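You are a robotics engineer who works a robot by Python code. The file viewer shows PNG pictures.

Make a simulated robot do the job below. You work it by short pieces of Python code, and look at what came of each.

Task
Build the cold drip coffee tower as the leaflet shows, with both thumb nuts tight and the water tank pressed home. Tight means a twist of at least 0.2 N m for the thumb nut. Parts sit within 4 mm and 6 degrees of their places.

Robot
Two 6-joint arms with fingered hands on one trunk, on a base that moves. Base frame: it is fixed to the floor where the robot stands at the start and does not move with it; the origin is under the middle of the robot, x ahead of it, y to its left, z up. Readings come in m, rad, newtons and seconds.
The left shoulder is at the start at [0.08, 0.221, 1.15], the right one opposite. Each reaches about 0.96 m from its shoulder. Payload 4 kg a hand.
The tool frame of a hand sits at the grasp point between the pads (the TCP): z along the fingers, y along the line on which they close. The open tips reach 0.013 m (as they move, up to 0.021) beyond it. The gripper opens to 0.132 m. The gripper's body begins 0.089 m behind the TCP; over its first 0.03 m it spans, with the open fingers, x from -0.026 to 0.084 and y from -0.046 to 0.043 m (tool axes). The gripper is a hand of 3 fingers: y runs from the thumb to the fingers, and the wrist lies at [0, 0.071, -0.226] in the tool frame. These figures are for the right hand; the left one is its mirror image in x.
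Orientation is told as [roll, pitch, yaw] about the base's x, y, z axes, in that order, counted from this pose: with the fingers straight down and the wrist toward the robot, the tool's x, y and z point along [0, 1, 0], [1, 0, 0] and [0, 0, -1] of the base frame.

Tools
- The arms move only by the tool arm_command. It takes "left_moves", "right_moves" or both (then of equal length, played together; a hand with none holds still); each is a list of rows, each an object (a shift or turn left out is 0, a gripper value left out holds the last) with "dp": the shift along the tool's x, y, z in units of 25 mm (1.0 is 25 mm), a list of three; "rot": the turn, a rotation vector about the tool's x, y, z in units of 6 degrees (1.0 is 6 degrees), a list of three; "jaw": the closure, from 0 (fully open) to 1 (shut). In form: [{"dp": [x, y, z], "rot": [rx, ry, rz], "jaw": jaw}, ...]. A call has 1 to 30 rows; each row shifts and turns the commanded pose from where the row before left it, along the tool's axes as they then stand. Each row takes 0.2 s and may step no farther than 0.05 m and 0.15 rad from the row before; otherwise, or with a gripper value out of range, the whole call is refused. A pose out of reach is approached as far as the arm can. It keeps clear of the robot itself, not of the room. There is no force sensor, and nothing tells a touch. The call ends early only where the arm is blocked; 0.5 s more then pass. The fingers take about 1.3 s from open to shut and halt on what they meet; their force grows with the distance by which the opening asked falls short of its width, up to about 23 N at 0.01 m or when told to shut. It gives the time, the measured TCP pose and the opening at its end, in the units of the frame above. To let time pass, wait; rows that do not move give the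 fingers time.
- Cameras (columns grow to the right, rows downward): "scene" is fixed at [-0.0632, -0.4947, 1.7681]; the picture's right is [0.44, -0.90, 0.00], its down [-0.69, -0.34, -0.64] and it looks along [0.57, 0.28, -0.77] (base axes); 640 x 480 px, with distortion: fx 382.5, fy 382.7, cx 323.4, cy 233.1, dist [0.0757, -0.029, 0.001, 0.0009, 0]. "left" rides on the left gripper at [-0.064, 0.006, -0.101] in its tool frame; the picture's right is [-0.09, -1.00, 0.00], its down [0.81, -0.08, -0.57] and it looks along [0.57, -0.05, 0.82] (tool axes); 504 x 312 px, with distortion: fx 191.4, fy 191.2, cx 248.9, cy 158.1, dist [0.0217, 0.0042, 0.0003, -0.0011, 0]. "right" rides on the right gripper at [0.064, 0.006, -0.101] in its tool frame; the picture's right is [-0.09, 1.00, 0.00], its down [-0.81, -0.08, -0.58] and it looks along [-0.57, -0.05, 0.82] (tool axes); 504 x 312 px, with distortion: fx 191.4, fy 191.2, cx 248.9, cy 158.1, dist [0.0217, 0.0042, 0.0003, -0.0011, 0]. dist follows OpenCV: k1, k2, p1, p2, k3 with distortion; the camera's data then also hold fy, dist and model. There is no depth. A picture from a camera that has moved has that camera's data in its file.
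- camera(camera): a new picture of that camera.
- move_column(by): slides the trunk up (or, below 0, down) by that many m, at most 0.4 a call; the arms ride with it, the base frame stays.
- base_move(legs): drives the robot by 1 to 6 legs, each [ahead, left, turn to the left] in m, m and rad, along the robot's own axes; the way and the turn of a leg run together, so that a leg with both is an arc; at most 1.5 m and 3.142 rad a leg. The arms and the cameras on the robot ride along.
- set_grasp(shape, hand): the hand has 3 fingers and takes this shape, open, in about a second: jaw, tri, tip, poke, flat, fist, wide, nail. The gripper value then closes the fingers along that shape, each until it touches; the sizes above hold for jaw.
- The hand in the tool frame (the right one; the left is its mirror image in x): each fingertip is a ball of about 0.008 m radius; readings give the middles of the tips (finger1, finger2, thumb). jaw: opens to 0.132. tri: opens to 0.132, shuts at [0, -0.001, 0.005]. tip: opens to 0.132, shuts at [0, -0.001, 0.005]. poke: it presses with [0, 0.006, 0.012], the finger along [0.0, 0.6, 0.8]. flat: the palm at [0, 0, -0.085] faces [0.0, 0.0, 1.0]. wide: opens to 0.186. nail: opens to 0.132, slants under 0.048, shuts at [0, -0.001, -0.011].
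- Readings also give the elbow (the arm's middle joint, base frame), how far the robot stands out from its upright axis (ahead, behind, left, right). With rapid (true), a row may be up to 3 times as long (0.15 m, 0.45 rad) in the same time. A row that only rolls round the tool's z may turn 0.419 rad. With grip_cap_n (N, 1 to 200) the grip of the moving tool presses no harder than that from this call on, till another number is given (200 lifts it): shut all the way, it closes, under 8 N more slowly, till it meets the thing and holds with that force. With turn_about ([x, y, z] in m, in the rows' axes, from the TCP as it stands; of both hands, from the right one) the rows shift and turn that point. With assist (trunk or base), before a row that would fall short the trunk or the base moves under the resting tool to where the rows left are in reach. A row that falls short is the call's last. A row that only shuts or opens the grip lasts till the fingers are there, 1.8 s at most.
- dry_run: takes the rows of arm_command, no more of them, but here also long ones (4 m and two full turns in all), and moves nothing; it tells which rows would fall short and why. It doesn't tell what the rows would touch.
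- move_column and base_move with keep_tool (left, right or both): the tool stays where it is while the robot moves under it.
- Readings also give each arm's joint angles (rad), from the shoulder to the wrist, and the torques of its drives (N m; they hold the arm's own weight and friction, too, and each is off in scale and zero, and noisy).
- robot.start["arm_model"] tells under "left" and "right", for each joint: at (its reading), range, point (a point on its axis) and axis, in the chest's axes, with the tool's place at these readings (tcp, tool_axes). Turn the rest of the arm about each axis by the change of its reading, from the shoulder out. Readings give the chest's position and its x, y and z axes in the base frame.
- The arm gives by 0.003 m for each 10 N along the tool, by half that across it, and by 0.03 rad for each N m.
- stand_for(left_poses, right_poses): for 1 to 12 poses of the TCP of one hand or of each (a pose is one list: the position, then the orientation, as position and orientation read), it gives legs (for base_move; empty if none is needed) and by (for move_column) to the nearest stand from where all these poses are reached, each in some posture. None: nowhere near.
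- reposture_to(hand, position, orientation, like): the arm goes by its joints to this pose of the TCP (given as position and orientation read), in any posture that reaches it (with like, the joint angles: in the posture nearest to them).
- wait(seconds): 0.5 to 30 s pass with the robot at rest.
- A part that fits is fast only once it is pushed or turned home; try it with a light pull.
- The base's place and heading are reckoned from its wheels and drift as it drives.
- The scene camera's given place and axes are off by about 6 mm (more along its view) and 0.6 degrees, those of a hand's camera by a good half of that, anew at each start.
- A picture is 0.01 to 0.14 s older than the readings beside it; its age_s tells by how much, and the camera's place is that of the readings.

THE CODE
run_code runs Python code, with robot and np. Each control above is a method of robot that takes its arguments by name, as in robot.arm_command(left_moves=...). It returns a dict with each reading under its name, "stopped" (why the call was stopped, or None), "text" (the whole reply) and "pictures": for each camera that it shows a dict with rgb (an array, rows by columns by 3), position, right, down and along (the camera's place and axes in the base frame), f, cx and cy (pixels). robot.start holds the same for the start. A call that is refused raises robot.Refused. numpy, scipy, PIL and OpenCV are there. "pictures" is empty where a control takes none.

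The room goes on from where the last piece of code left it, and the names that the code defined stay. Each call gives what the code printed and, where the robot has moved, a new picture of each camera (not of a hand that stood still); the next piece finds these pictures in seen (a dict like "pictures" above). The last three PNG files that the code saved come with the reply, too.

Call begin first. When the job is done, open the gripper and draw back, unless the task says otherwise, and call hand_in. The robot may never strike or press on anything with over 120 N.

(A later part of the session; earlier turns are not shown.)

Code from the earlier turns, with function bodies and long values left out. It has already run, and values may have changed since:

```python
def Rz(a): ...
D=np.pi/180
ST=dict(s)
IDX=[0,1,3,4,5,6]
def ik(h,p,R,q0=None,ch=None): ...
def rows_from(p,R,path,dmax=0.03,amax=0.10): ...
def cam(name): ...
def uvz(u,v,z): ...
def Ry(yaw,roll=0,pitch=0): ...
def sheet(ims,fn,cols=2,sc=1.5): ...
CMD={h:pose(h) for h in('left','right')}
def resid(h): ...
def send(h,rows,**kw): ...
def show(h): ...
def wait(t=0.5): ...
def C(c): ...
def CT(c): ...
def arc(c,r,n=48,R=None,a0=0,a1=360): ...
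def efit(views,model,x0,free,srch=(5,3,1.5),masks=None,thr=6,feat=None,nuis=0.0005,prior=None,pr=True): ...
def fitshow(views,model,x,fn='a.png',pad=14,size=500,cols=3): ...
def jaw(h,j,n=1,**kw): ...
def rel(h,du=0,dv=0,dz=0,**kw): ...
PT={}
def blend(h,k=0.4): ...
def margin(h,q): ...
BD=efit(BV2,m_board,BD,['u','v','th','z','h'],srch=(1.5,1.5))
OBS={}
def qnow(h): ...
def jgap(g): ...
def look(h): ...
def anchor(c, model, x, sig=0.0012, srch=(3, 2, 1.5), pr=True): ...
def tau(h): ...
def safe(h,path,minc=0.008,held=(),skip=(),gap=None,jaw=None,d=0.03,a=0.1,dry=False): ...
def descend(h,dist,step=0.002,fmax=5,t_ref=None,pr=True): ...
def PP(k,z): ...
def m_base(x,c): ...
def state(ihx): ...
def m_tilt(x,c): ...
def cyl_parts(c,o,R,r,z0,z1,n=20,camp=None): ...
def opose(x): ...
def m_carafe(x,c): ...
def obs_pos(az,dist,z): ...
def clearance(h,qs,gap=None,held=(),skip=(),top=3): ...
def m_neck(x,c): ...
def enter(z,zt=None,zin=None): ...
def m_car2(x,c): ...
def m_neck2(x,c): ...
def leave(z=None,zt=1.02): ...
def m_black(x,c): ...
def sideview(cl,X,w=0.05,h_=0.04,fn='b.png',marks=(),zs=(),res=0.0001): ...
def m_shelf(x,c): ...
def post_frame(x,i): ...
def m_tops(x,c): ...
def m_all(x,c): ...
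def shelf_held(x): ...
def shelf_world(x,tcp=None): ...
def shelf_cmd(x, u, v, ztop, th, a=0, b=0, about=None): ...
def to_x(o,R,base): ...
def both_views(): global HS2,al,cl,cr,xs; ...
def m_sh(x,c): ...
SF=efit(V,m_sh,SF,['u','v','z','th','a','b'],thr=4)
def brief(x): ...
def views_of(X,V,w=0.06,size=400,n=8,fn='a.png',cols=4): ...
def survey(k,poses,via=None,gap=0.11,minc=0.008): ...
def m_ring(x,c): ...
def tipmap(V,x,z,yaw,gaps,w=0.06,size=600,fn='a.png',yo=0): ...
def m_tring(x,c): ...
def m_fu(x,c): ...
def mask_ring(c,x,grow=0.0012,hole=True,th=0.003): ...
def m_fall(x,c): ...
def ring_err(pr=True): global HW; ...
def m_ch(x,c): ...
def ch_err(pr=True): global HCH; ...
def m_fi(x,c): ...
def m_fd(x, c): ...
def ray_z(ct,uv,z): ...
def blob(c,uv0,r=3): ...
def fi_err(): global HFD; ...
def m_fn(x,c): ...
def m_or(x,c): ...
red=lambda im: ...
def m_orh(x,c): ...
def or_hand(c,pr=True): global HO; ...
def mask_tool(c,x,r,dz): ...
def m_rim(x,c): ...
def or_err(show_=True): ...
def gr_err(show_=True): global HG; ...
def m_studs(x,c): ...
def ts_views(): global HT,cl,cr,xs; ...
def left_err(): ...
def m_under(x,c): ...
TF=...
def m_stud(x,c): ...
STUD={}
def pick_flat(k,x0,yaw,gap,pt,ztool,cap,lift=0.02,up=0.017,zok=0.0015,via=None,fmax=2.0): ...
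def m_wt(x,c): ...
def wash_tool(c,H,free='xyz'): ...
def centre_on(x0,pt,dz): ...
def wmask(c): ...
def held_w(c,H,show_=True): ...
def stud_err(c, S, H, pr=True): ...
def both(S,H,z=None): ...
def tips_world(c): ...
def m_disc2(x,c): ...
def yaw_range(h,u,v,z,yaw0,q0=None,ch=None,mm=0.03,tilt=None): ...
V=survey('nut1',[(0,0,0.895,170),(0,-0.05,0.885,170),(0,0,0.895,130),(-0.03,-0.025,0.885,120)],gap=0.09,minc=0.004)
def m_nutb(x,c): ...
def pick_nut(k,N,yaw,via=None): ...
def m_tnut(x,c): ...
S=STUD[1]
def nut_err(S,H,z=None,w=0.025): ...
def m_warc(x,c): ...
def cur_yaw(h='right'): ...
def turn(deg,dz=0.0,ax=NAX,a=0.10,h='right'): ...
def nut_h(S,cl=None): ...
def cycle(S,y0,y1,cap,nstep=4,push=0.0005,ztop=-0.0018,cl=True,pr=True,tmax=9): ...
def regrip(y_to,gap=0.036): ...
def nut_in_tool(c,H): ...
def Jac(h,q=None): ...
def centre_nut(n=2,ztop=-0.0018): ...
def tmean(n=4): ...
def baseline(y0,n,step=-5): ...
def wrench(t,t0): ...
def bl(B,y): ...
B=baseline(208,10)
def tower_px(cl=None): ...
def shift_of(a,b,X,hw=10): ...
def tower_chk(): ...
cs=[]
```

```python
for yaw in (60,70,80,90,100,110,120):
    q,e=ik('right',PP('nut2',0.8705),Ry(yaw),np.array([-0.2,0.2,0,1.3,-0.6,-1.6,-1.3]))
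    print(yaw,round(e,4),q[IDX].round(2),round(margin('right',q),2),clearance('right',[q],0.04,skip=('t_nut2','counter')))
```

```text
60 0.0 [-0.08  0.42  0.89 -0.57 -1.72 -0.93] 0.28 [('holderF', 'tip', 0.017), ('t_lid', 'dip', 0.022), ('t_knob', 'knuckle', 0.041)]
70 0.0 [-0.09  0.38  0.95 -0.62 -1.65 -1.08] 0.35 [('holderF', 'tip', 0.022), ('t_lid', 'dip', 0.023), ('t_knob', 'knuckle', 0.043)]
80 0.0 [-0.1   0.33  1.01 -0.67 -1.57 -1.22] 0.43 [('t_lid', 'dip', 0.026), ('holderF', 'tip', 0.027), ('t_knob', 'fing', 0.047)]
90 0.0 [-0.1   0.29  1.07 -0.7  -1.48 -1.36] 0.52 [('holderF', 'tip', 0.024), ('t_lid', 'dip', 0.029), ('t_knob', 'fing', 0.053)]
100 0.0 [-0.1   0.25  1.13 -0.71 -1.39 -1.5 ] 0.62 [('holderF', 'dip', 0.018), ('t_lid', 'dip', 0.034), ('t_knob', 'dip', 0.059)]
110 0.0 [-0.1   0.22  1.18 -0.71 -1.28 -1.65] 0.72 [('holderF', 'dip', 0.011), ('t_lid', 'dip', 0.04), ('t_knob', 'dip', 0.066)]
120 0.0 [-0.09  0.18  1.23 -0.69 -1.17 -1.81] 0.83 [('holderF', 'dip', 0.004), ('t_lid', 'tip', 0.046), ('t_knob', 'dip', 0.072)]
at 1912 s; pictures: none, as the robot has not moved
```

```python
V=survey('nut2',[(0,0,0.925,110),(0,0,0.905,85)],gap=0.05,minc=0.004)
N2=efit(V,m_ring,dict(u=0.6335,v=-0.2301,z=0.8719,r=0.0126,ri=0.0032),['u','v','z'],srch=(4,3,2,1.5),thr=4,prior=dict(z=0.0005))
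PT['nut2'].update(u=N2['u'],v=N2['v'],z=N2['z'])
H,c1=pick_nut('nut2',N2,85)
if abs(H['x'])<0.0015 and abs(H['z']+0.002)<0.0015:
    jaw('right',1.0,4,grip_cap_n=6); wait(0.5); c2=look('right'); rel('right',0,0,0.03,d=0.008); wait(0.6); c3=look('right'); print(ST['right_fingertips'])
    ct=CT(c3); ct['mask']=None; HN2=efit([ct],m_tnut,H,list('xyzab'),srch=(3,2,1.5),thr=4); fitshow([ct],m_tnut,HN2,'c.png',pad=20,size=600)
```

```text
[('holderF', 'tip', 0.033), ('t_nut2', 'tip', 0.045), ('counter', 'tip', 0.062)] margin 0.55
r uvz [ 0.6329 -0.2319  0.9252] rpy [  0.1   0.2 110. ] gap 0.0493 q [-0.1   0.17  1.41 -0.69 -1.42 -1.77] res [-0.6 -1.8  0.2] [-0.25  0.03 -0.01]
[('t_nut2', 'tip', 0.027), ('holderF', 'tip', 0.03), ('counter', 'tip', 0.042)] margin 0.38
r uvz [ 0.6345 -0.23    0.9057] rpy [-0.1  0.1 84.9] gap 0.0493 q [-0.1   0.27  1.22 -0.69 -1.63 -1.36] res [1.  0.1 0.7] [-0.12 -0.05 -0.05]
{'u': 0.6339, 'v': -0.2309, 'z': 0.8723} n [84, 84] mad [0.12, 0.12]
[('holderF', 'tip', 0.039), ('t_lid', 'tip', 0.055), ('counter', 'tip', 0.058)] margin 0.35
r uvz [ 0.6347 -0.2299  0.9203] rpy [-0.1  0.1 85.1] gap 0.0355 q [-0.1   0.26  1.27 -0.69 -1.66 -1.4 ] res [ 0.8  2.2 -0.3] [-0.12 -0.1   0.06]
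gap 0.0384 [[0.0123, 0.0264, 0.0049], [-0.0121, 0.0279, 0.0047], [0.0001, -0.028, 0.004]]
[('holderF', 'tip', 0.026), ('counter', 'tip', 0.028), ('t_lid', 'tip', 0.037)] margin 0.38
r uvz [ 0.6341 -0.232   0.8925] rpy [-0.2  0.2 85. ] gap 0.0385 q [-0.1   0.28  1.16 -0.69 -1.59 -1.34] res [0.3 0.1 1.9] [-0.19 -0.21  0.  ]
{'u': 0.634, 'v': -0.2305, 'z': 0.8722} n [84] mad [0.12]
[-0.042 -0.58   0.   ]
{'u': 0.6341, 'v': -0.2298, 'z': 0.8724} n [84] mad [0.12]
[0.1084 0.6574 0.    ]
down 3.0 z 0.874 F [ 0.6 -0.6 -2. ] res [-0.3 -0.4 -2.4]
down 6.0 z 0.8714 F [ 0.3 -0.3 -0.6] res [ 0.7  0.1 -2. ]
down 6.8 z 0.8714 F [-0.2 -0.3  0. ] res [-1.2  0.3 -1.2]
{'x': -0.0003, 'y': 0.0014, 'z': -0.0003} n [84] mad [0.12]
at 1927 s; pictures: scene, right, c.png
```

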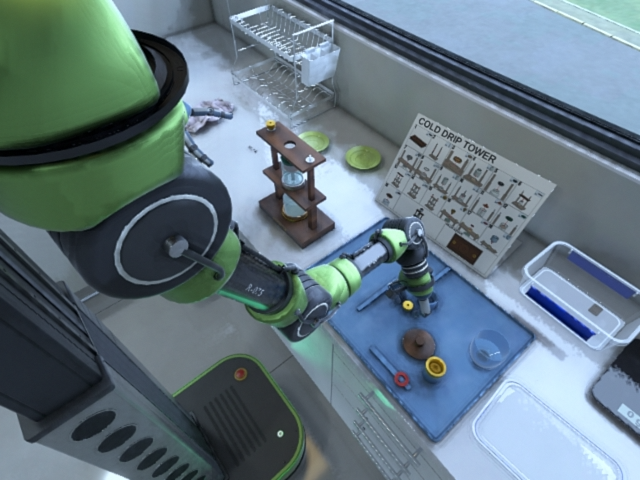

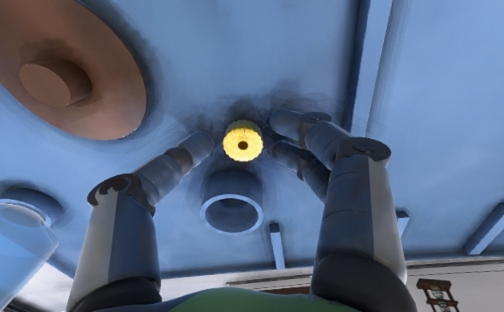

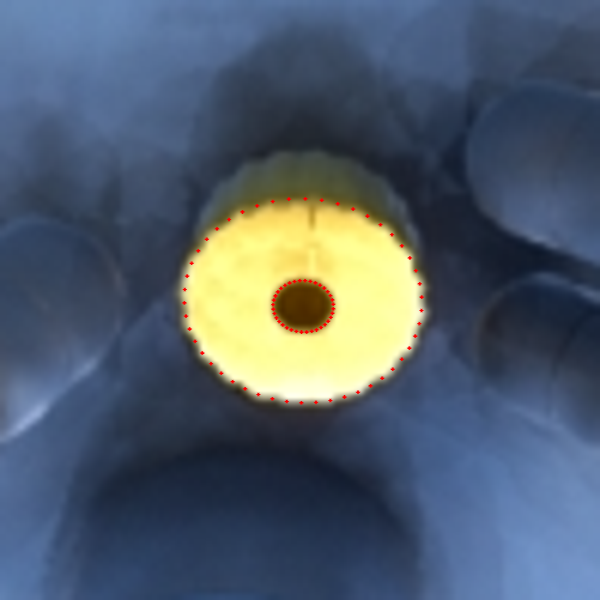

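```python
rel('right',0,0,-0.0015,verbose=False); wait(0.5)
jaw('right',1.0,4,grip_cap_n=6); wait(0.5); c2=look('right'); rel('right',0,0,0.03,d=0.008); wait(0.6); c3=look('right'); print(ST['right_fingertips'])
ct=CT(c3); ct['mask']=None; HN2=efit([ct],m_tnut,H,list('xyzab'),srch=(3,2,1.5),thr=4); fitshow([ct],m_tnut,HN2,'c.png',pad=20,size=600)
OBS.pop('t_nut2',None); S=STUD[-1]
safe('right',[(uvz(0.62,-0.22,0.97),Ry(100)),(uvz(0.58,-0.13,1.05),Ry(160)),(uvz(0.57,0.0,1.21),Ry(178)),(uvz(S['u'],S['v'],1.21),Ry(190)),(uvz(S['u'],S['v'],1.192),Ry(198))],d=0.025,gap=0.02,minc=0.002,held=[((0,0,0.008),0.012)])
c,cl,e=nut_err(S,HN2,1.165,0.03)
```

```text
gap 0.0172 [[0.0112, 0.0162, 0.0049], [-0.0126, 0.0171, 0.0052], [-0.0001, -0.0169, 0.004]]
r uvz [ 0.6338 -0.231   0.8975] rpy [ 0.3 -0.1 84.9] gap 0.0172 q [-0.1   0.28  1.19 -0.68 -1.61 -1.36] res [-0.3  1.  -3.6] [ 0.22  0.36 -0.05]
[[0.0112, 0.0162, 0.0049], [-0.0126, 0.0171, 0.0052], [-0.0001, -0.0169, 0.004]]
{'x': -0.0008, 'y': 0.0029, 'z': -0.0018, 'a': 0.0239, 'b': -0.016} n [82] mad [0.13]
[('stud-1', 'held', 0.017), ('topshelf', 'held', 0.033), ('holderF', 'held', 0.038)] margin 0.17
r uvz [0.6053 0.1346 1.1921] rpy [  -0.4   -0.1 -162.4] gap 0.0161 q [-0.71  0.46  1.8  -0.25 -1.6  -2.83] res [1.5 0.3 0.1] [ 0.35  0.23 -0.35]
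anchor right [ 1.2  0.1 -0.1]
stud tip - hub bottom [  1.8  -1.3 -22.1]
picture right = [-0.8811 -0.4729  0.    ]
at 1940 s; pictures: scene, right, c.png, a.png, b.png
```

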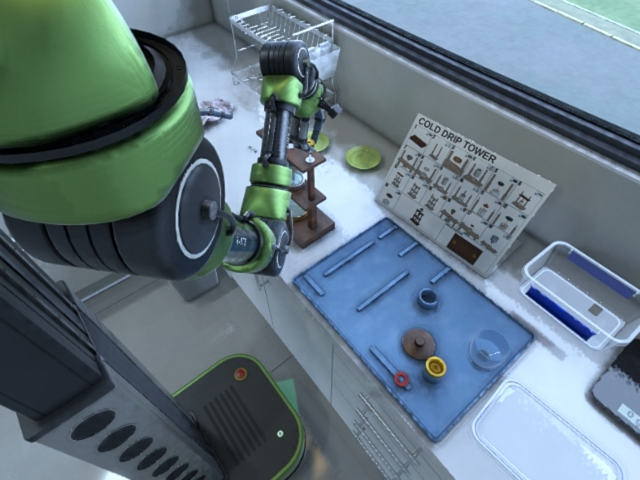

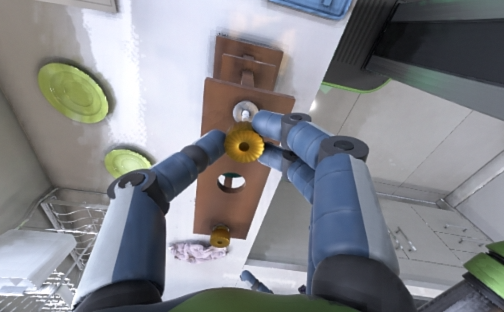

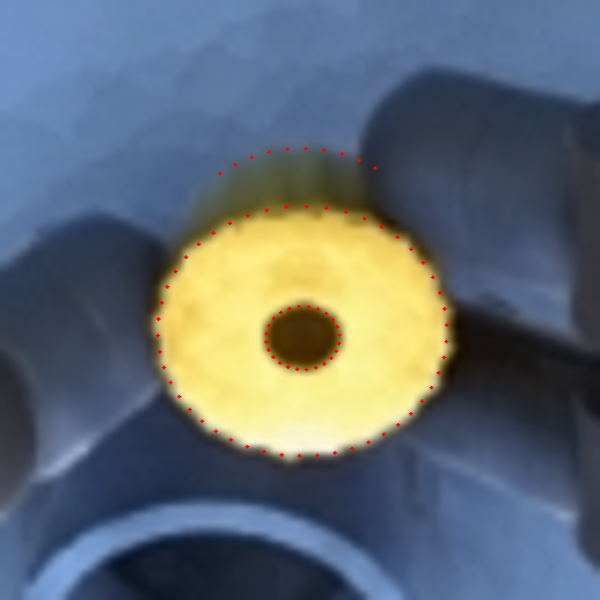

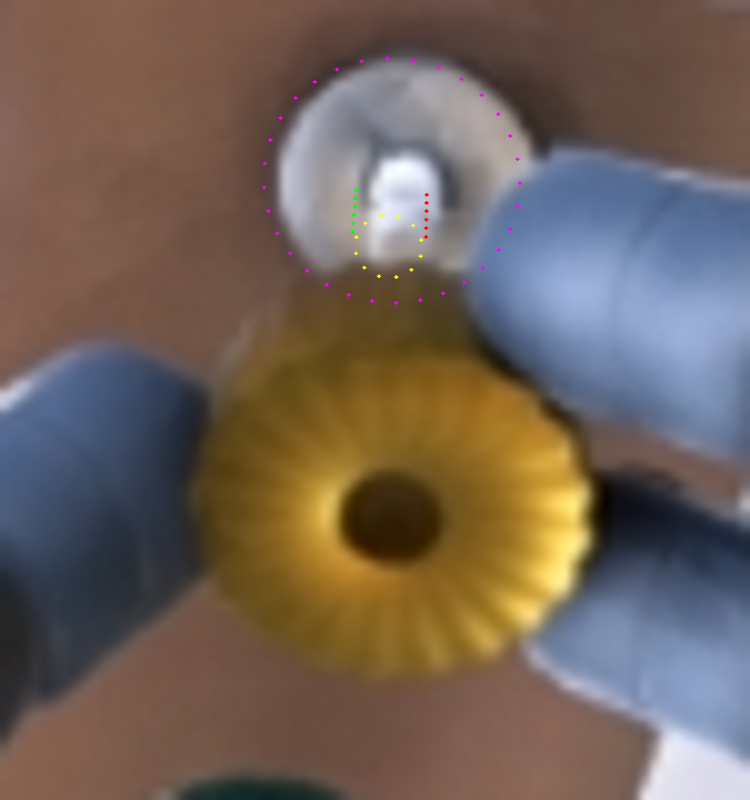

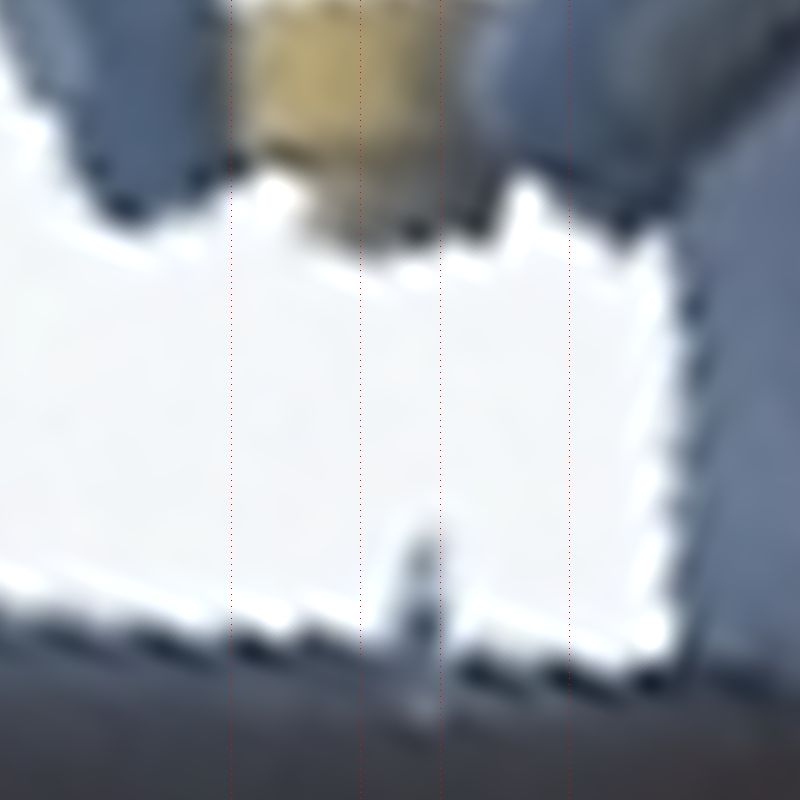

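```python
TF2=efit([c],m_sh,TF,['u','v','th'],srch=(3,2,1.5),thr=4); TF['th']=TF2['th']; TF['u']-=0.0004
a=anchor(c,m_sh,TF)
def m_wa(x,c): return [arc(uvz(x['u'],x['v'],1.142),0.011,40)]
xw=efit([a],m_wa,dict(u=S['u']-0.001,v=S['v']),['u','v'],srch=(3,2,1.5),thr=4,masks=[None]); S.update(u=xw['u'],v=xw['v'])
rel('right',0.0,-0.0017,-0.017,d=0.005,verbose=False); c,cl,e=nut_err(S,HN2,1.158,0.02)
ct=CT(c); ct['mask']=None; xw=efit([ct],m_warc,dict(x=-0.001,y=0.0025,z=0.0162+0.0126-e[2]/1e3),['x','y'],srch=(3,2,1.5),thr=4); fitshow([ct],m_warc,xw,'c.png',pad=20,size=600); print(brief(nut_in_tool(c,HN2)))
```

```text
{'u': 0.6027, 'v': 0.2194, 'th': 0.0002} n [92] mad [0.14]
anchor right [ 1.4  0.1 -0.3]
{'u': 0.6023, 'v': 0.1343} n [29] mad [0.01]
anchor right [ 1.7 -0.   0.2]
stud tip - hub bottom [ 2.   3.3 -5.7]
picture right = [-0.8827 -0.4699  0.    ]
{'x': -0.0019, 'y': 0.0002} n [24] mad [0.25]
{'x': -0.001, 'y': 0.0023, 'z': -0.0008, 'r': 0.0126, 'ri': 0.0032, 'a': 0.0239, 'b': -0.016}
at 1942 s; pictures: scene, right, a.png, b.png, c.png
```

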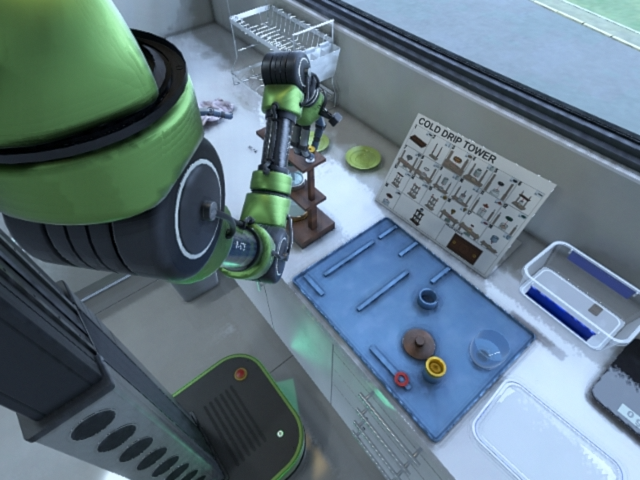

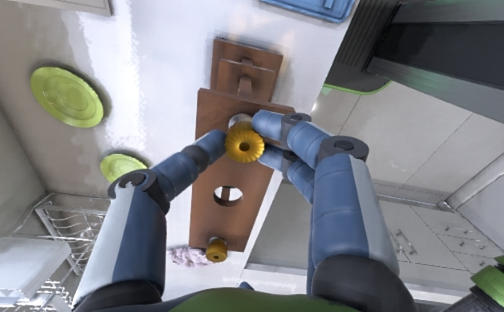

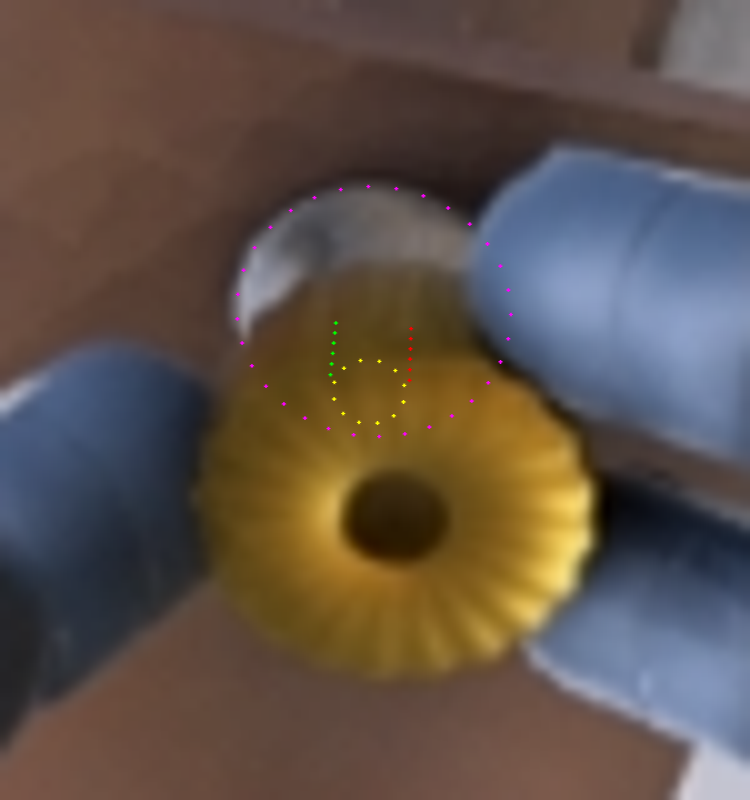

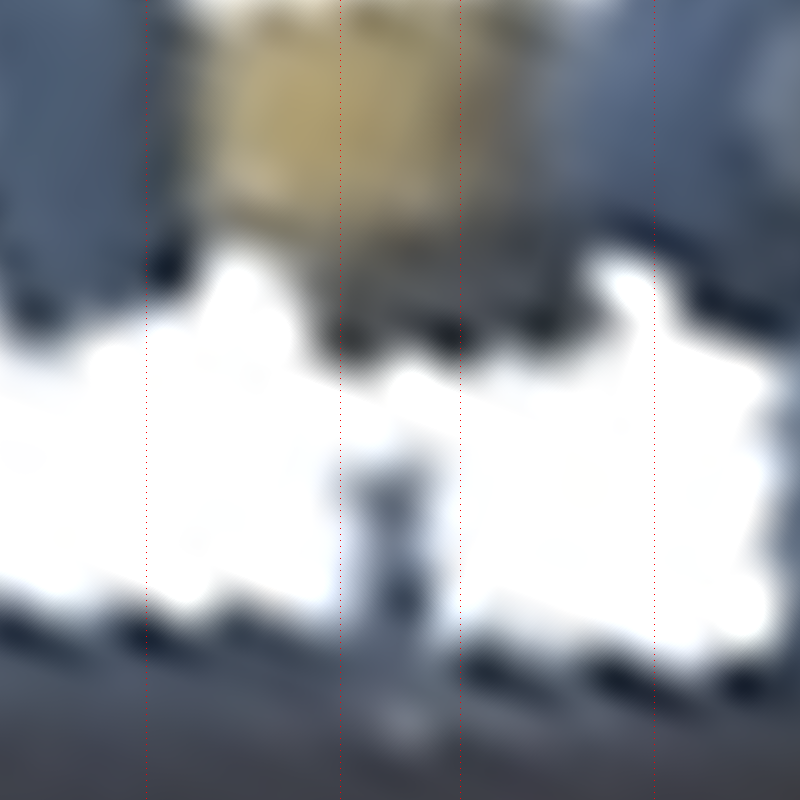

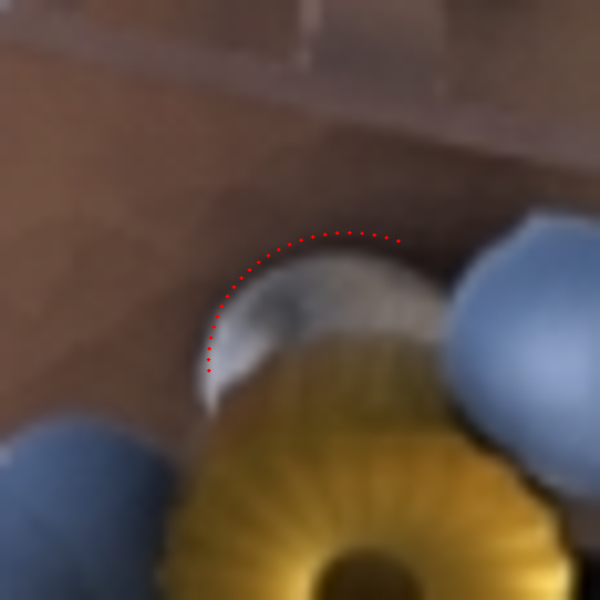

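```python
show('right'); rel('right',0.0016,0.0028,-0.001,verbose=False); c,cl,e=nut_err(S,HN2,1.158,0.02); show('right')
```

```text
r uvz [0.6042 0.1312 1.1772] rpy [  -0.4   -0.1 -162.4] gap 0.0158 q [-0.7   0.43  1.8  -0.25 -1.57 -2.83] res [-0.2 -1.6  2.2] [ 0.21  0.14 -0.21]
anchor right [ 1.2  0.  -0.4]
stud tip - hub bottom [-0.5  0.5 -4.9]
picture right = [-0.8827 -0.47    0.    ]
r uvz [0.606 0.134 1.176] rpy [  -0.4    0.  -162.4] gap 0.0158 q [-0.7   0.44  1.78 -0.25 -1.56 -2.82] res [ 0.  -1.6  2. ] [ 0.24  0.03 -0.21]
at 1943 s; pictures: scene, right, a.png, b.png
```

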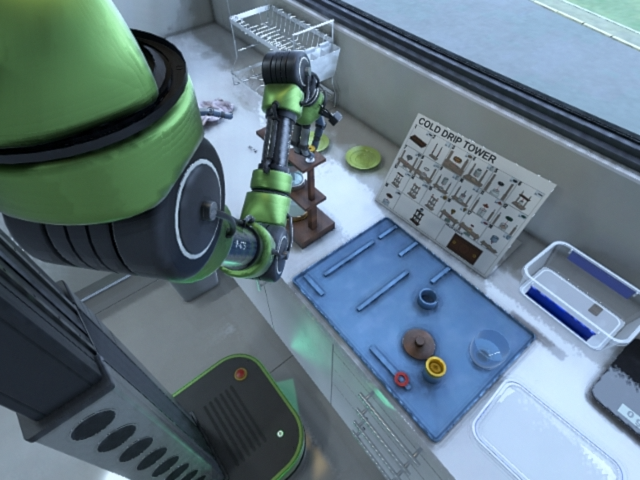

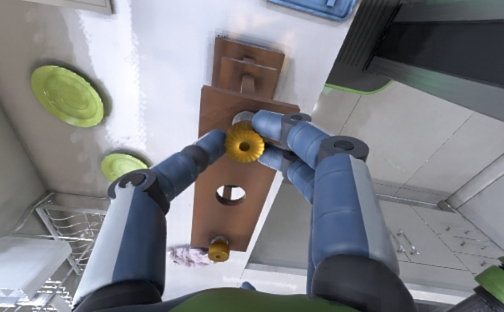

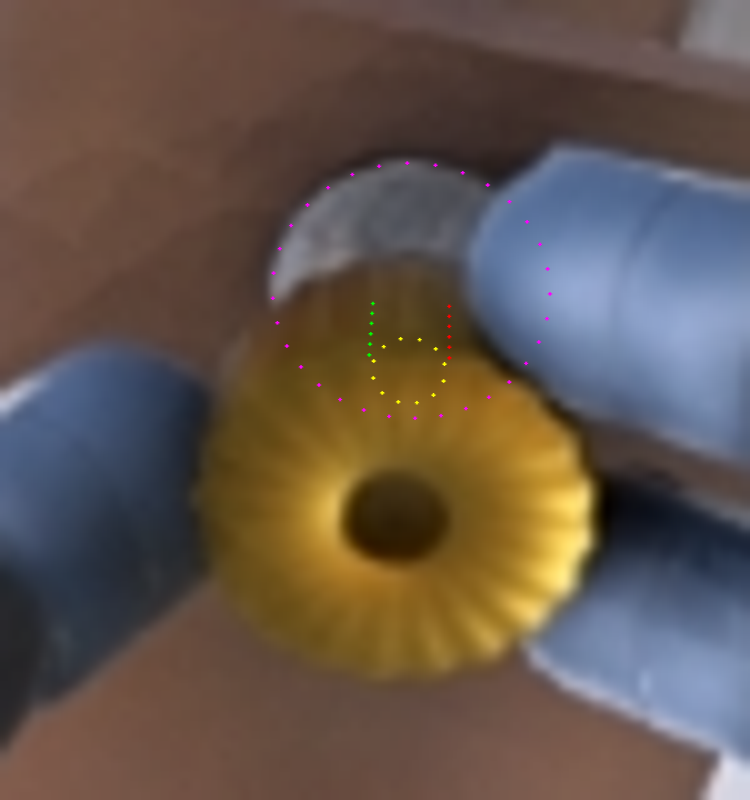

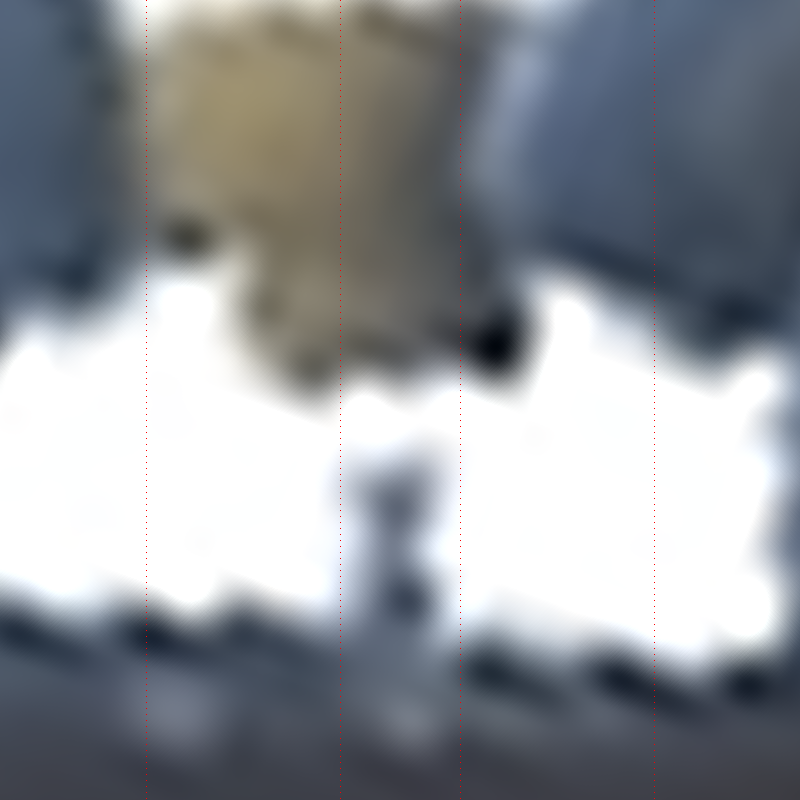

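```python
t0=tau('right'); rel('right',-0.0004,0.0002,0,verbose=False); ok=descend('right',0.0165,0.0015,3.2,t0); c,cl,e=nut_err(S,HN2,1.158,0.02); print(ST['right_fingertips'])
```

```text
down 1.5 z 1.1731 F [-0.5 -0.3  0.5] res [ 1.3 -1.8  0.6]
down 3.0 z 1.1726 F [-0.3 -0.3  0.6] res [ 0.1 -2.2  1.6]
down 4.5 z 1.1716 F [-0.1  0.1 -0.5] res [ 0.3 -1.9  2.1]
down 6.0 z 1.1704 F [-0.3 -0.1  0.2] res [ 1.  -1.9  2.4]
down 7.5 z 1.1696 F [-0.2 -0.  -0.4] res [ 0.8 -1.1  3.1]
down 9.0 z 1.1677 F [-0.7 -0.   0.2] res [ 0.1 -1.   2.7]
down 10.5 z 1.1647 F [-0.4 -0.2  0.2] res [ 0.6 -1.4  1.2]
down 12.0 z 1.1651 F [-0.2 -0.2  0.1] res [-0.4 -3.   3.1]
down 13.5 z 1.162 F [-0.6 -0.5  1. ] res [-0.8 -2.2  1.5]
down 15.0 z 1.1617 F [-0.8 -0.5 -1.1] res [-0.5 -0.5  2.7]
down 16.5 z 1.161 F [ 0.1  0.1 -4.6] res [ 0.9 -1.9  3.5]
anchor right [ 1.8  0.3 -0. ]
stud tip - hub bottom [-0.  -0.   8.9]
picture right = [-0.8825 -0.4704  0.    ]
[[0.0122, 0.0151, 0.0048], [-0.0123, 0.0161, 0.005], [-0.0004, -0.0165, 0.0043]]
at 1957 s; pictures: scene, right, a.png, b.png
```

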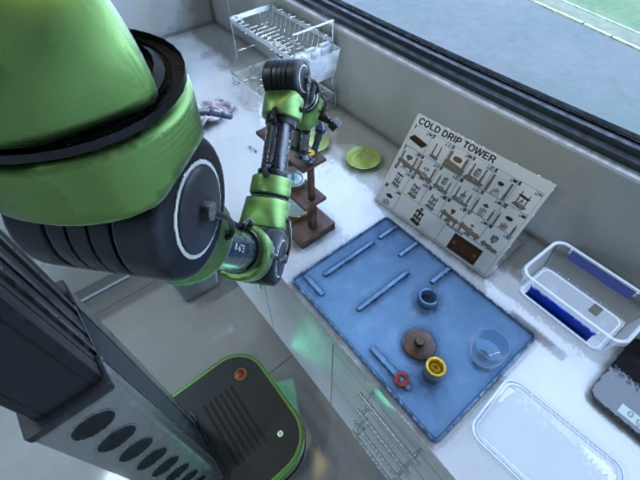

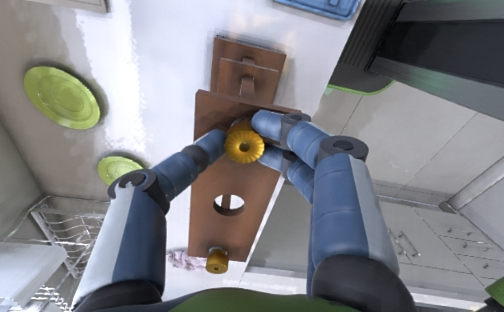

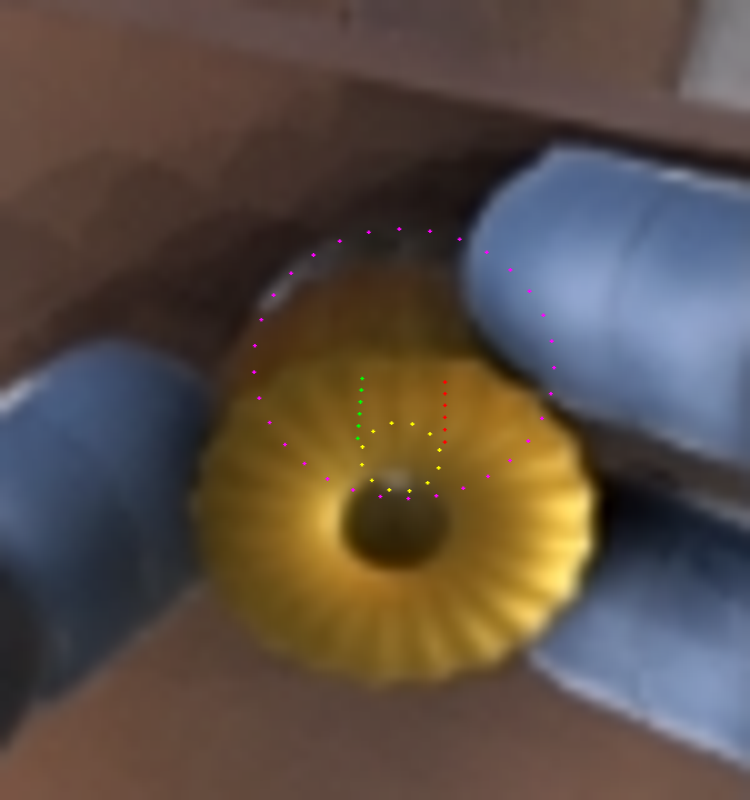

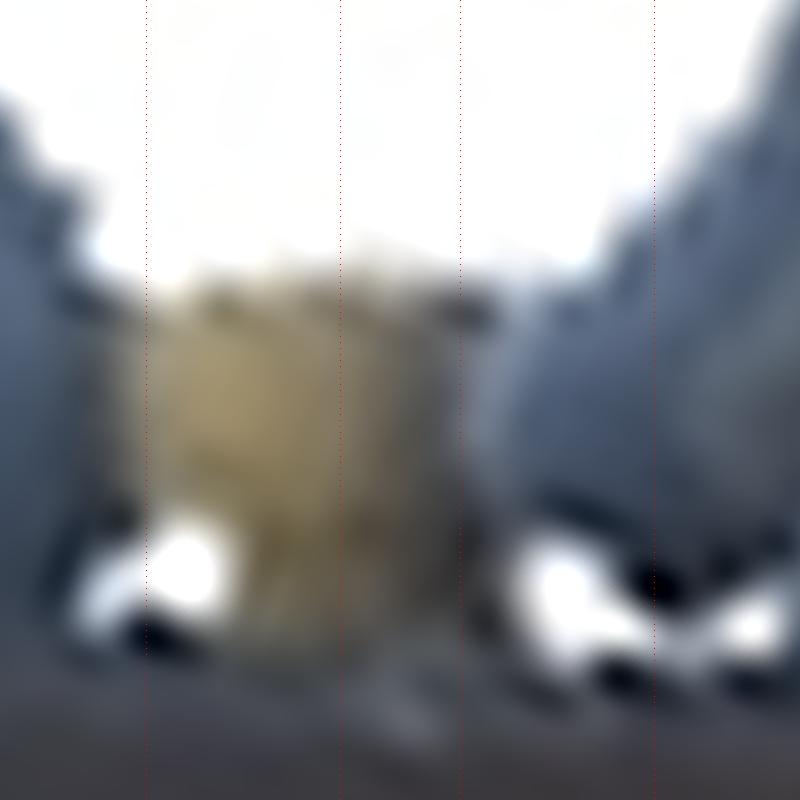

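```python
ax=np.array([-0.0008,0.0025,0]); T=[]
for i in range(4):
    turn(-15,-0.00005,ax=ax); wait(0.5); T.append(tau('right')[6])
print(np.round(T,2),resid('right')[0].round(1),qnow('right')[IDX].round(2))
send('right',[{'jaw':jgap(0.036)}]); rel('right',0,0,0.0015,verbose=False)
NAX=np.array([-0.0005,0.0015,0])
def turn(deg,dz=0.0,ax=None,a=0.10,h='right'):
    ax=NAX if ax is None else ax
    p,R=CMD[h]; o=p+R@ax; n=max(1,int(np.ceil(abs(deg)*D/a))); path=[]
    for i in range(1,n+1):
        R1=Rz(deg*D*i/n)@R; path.append((o-R1@ax+[0,0,dz*i/n],R1))
    return send(h,rows_from(p,R,path,0.03,a+1e-3))
ims=[]
for k in range(5):
    im,T=cycle(S,202,138,6,nstep=2,push=0.001 if k<2 else 0.0005); ims.append(im)
sheet(ims[-4:],'b.png',4,0.6)
```

```text
[0.13 0.13 0.14 0.09] [ 0.4 -1.4  4. ] [-0.78  0.55  1.54 -0.75 -1.93 -1.95]
end [-1.   2.1 -3. ] start [-1.2  2.2 -2.4] top 1.1641 gap 0.0171 tau7 [0.12 0.2 ] res [ 0.5 -1.4  1.6] 0.3
end [-1.3  1.6 -2.2] start [-0.2  1.7 -1.2] top 1.1638 gap 0.0166 tau7 [0.11 0.13] res [-1.2  0.1 -0.2] 0.0
end [-1.3  1.7 -2.8] start [-0.9  1.3 -1.8] top 1.1636 gap 0.0187 tau7 [0.1  0.07] res [-0.8  0.5  0.5] 0.2
end [-0.4 -0.1 -1.9] start [ 0.4  1.4 -1.3] top 1.1636 gap 0.0187 tau7 [0.16 0.2 ] res [-0.6  0.9  1.4] 0.2
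end [-1.   1.3 -2. ] start [ 0.3  1.4 -1.3] top 1.1635 gap 0.0186 tau7 [0.11 0.09] res [-0.6  0.7  0.4] 0.4
at 2021 s; pictures: scene, right, b.png
```

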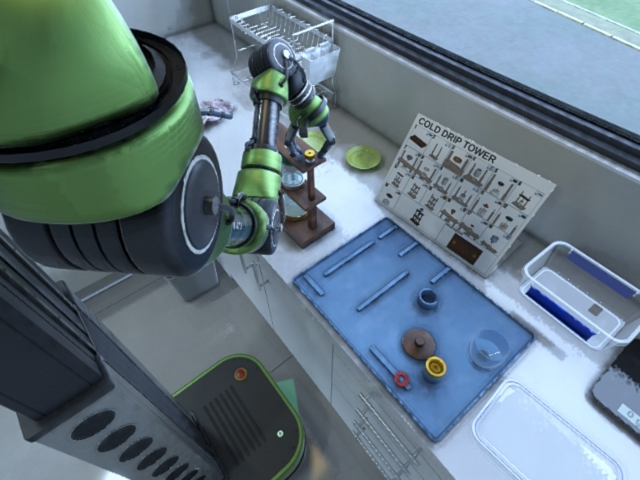

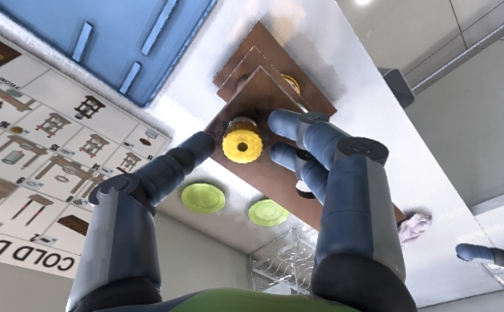

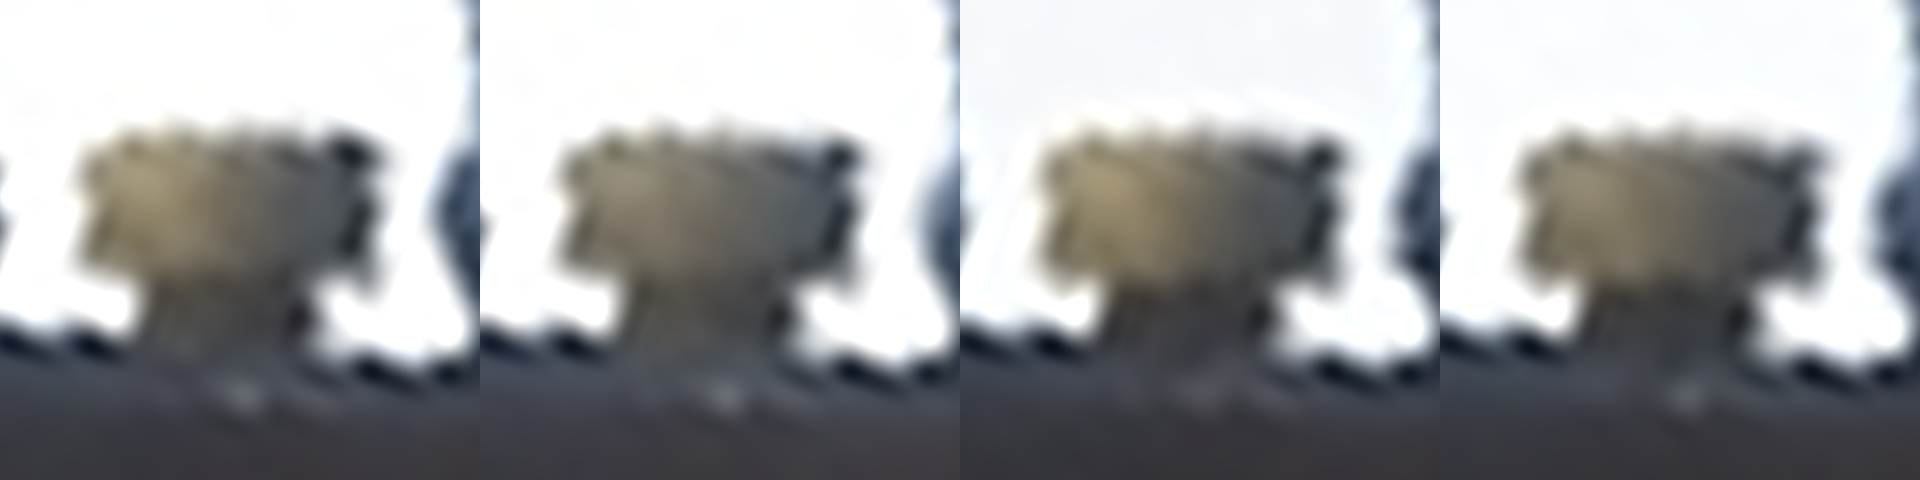

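```python
ims=[]
for k in range(13):
    im,T=cycle(S,202,138,6,nstep=2,tmax=0.3); ims.append(im)
    if max(T)>0.3: break
sheet(ims[-4:],'b.png',4,0.6)
```

```text
end [-0.5  1.2 -2.2] start [ 0.7  1.5 -1.6] top 1.1632 gap 0.0184 tau7 [0.08 0.05] res [-2.3  0.   0.3] 0.2
end [-1.2  0.  -2.3] start [ 0.1  1.8 -1.3] top 1.1631 gap 0.0181 tau7 [0.11 0.09] res [-1.6 -0.2 -0.1] 0.1
end [-1.1  0.2 -2.8] start [ 0.7  1.  -1.9] top 1.1629 gap 0.0161 tau7 [0.12 0.07] res [-0.1  0.3  0.8] 0.0
end [-0.4  0.9 -1.5] start [ 0.1  2.  -1.3] top 1.1626 gap 0.02 tau7 [0.05 0.08] res [-0.3  0.8  1.1] 0.1
end [-1.7  0.9 -2. ] start [ 0.1  0.6 -1.2] top 1.1627 gap 0.0171 tau7 [0.13 0.16] res [-1.   0.3  0.9] 0.2
end [-0.2  0.3 -1.8] start [ 0.6  2.1 -2. ] top 1.1623 gap 0.0144 tau7 [0.12 0.06] res [-1.1  1.4 -0.2] 0.1
end [-1.2  0.9 -2.4] start [ 0.5  1.7 -1. ] top 1.1622 gap 0.0155 tau7 [0.13 0.17] res [-1.3 -0.2  0.1] 0.0
end [-1.6  0.4 -2.4] start [-0.6  1.7 -2.1] top 1.1621 gap 0.015 tau7 [0.16 0.15] res [-0.7 -0.4 -0.9] 0.0
end [-1.9 -0.6 -2. ] start [ 0.4  0.8 -1.4] top 1.1619 gap 0.0171 tau7 [0.12 0.29] res [-0.6  2.3  0.4] -0.1
end [-0.8 -0.1 -2.9] start [ 0.9  0.6 -1.4] top 1.1616 gap 0.0188 tau7 [0.07 0.1 ] res [-0.3 -0.   2.6] 0.5
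end [-0.2  0.9 -2.5] start [ 0.3  1.7 -1. ] top 1.1615 gap 0.019 tau7 [0.25 0.07] res [-0.5  0.3 -0.3] 0.1
end [-1.   0.6 -2.5] start [ 0.1  1.6 -1.8] top 1.1614 gap 0.0195 tau7 [0.04 0.02] res [-0.8 -0.6 -0.2] 0.4
end [-1.1  1.  -1.6] start [-0.1  1.3 -1.1] top 1.1611 gap 0.0185 tau7 [0.2  0.19] res [ 0.5  1.8 -0.4] 0.0
at 2166 s; pictures: scene, b.png
```

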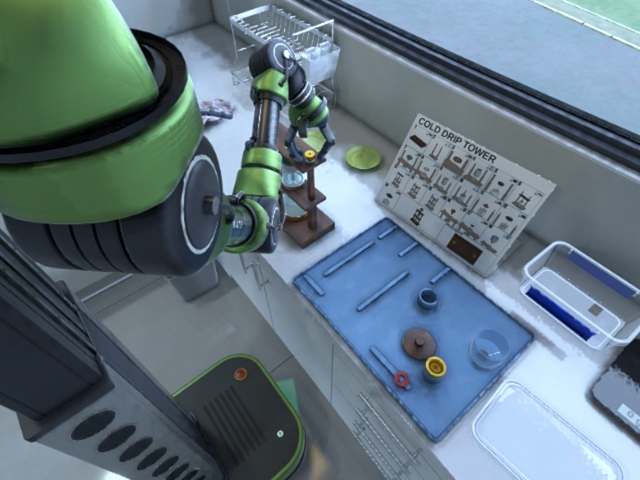

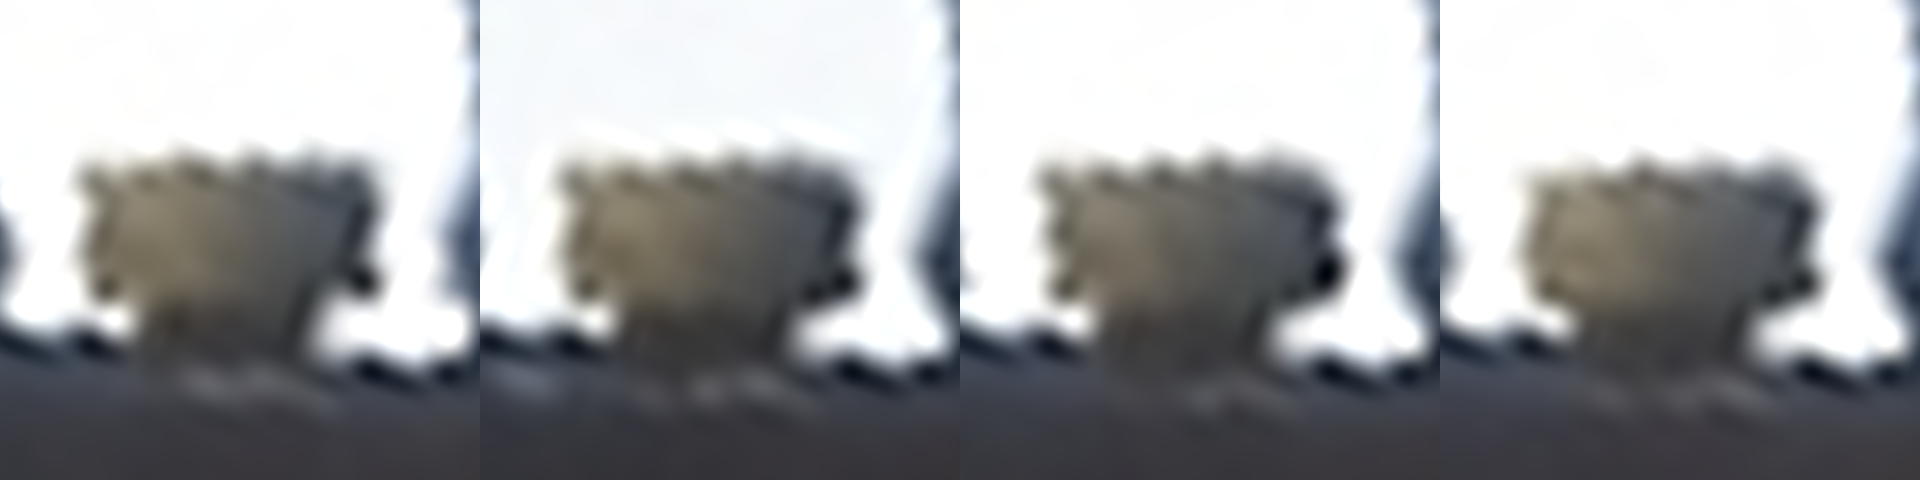

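```python
ims=[]
for k in range(4):
    im,T=cycle(S,202,138,6,nstep=4,tmax=0.35); ims.append(im)
sheet(ims[-4:],'b.png',4,0.6)
```

```text
end [-0.7  0.5 -2.2] start [ 1.3  2.1 -1.3] top 1.1611 gap 0.0151 tau7 [0.05 0.08 0.08 0.02] res [-1.1  0.8  1. ] 0.1
end [-1.   1.  -2.4] start [ 0.8  0.9 -1.9] top 1.1608 gap 0.0174 tau7 [0.09 0.08 0.08 0.16] res [-0.2  0.5 -0.6] 0.2
end [-0.9  0.5 -1.9] start [ 0.6  1.6 -1.5] top 1.1605 gap 0.0157 tau7 [0.14 0.15 0.1  0.2 ] res [-0.5 -0.   0.1] 0.0
end [-0.2  1.5 -2.6] start [-0.2  1.  -1.9] top 1.1604 gap 0.017 tau7 [0.11 0.25 0.38] res [-1.  -0.8  1.6] 0.2
at 2216 s; pictures: scene, right, b.png
```

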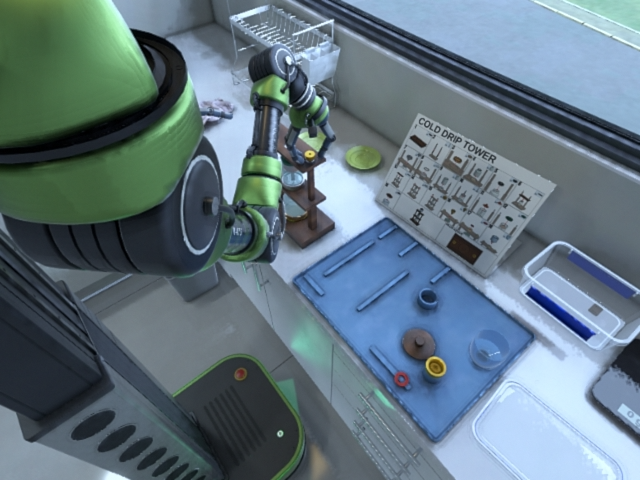

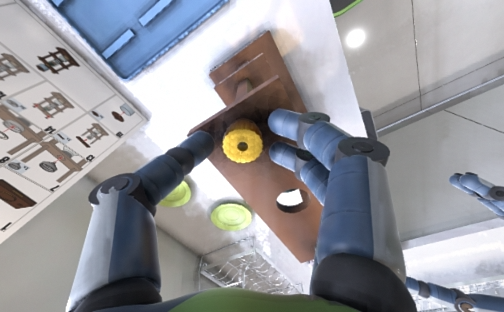

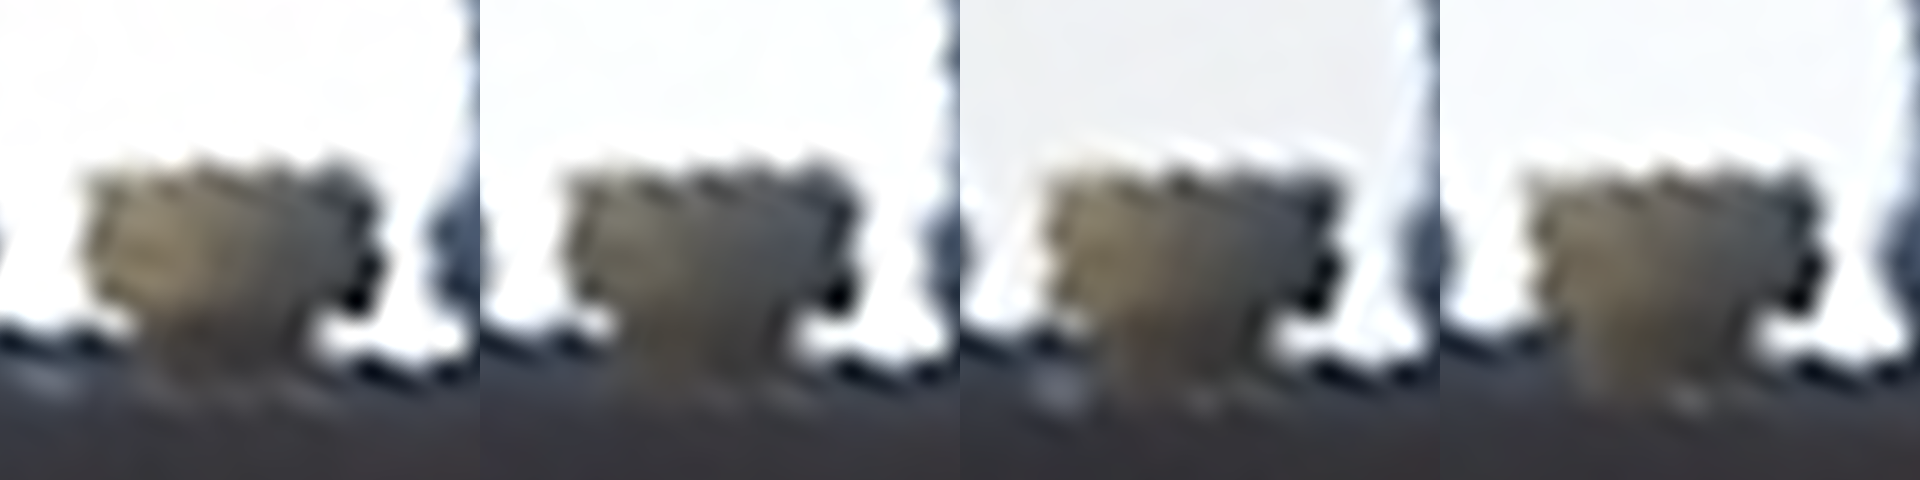

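```python
regrip(200); print(centre_nut(2)); B2=baseline(200,10); regrip(200); print(centre_nut(3))
s0c=C(cam('scene')); cl0=look('left')
def tower_chk(far):
    s1=C(cam('scene')); cl=look('left')
    return [shift_of(s0c,s1,X) for X in (uvz(BD['u']-BD['W']/2,BD['v']-BD['L']/2,BD['z']),uvz(BD['u']-BD['W']/2,BD['v']+BD['L']/2,BD['z']))]+[shift_of(cl0,cl,uvz(STUD[far]['u'],STUD[far]['v'],1.145),14)]
def tighten(B,far,n,step=-4,mmax=0.33,ns=5,cap=200,push=0.0012):
    cs=[]
    if cap: jaw('right',1.0,2,grip_cap_n=cap); rel('right',0,0,-push,verbose=False); print(tower_chk(far))
    for i in range(n):
        turn(step); w=wrench(tmean(ns),bl(B,cur_yaw())); tc=tower_chk(far); c=look('right'); cs.append(c); print(round(cur_yaw()),'F',w[:3].round(1),'M',w[3:].round(2),'tower',[None if t is None else t.tolist() for t in tc],(np.array(ST['right_fingertips'])[:,:2]*1e3).round(1).tolist())
        if w[5]<-mmax or tc[2] is None or np.linalg.norm(tc[2])>7 or (tc[0] is not None and np.linalg.norm(tc[0])>1): break
    sheet([c['rgb'][105:185,200:290] for c in cs[-5:]],'c.png',5,4); return cs
cs=tighten(B2,1,6)
```

```text
[ 0.6  1.8 -1.8]
[-0.3  1.1 -1.5]
gap 0.0178 [[0.0123, 0.0159, 0.0052], [-0.0122, 0.017, 0.0049], [0.0001, -0.0148, 0.0032]]
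[array([0.6, 0.1]), array([0.3, 0. ]), array([-1.7,  0.4])]
196 F [-0.1 -1.3  0.7] M [ 0.06 -0.   -0.11] tower [[-1.7, -0.0], [-3.0, -3.1], [-1.5, 0.3]] [[12.4, 16.1], [-12.2, 17.0], [0.1, -14.8]]
at 2252 s; pictures: scene, right, c.png
```

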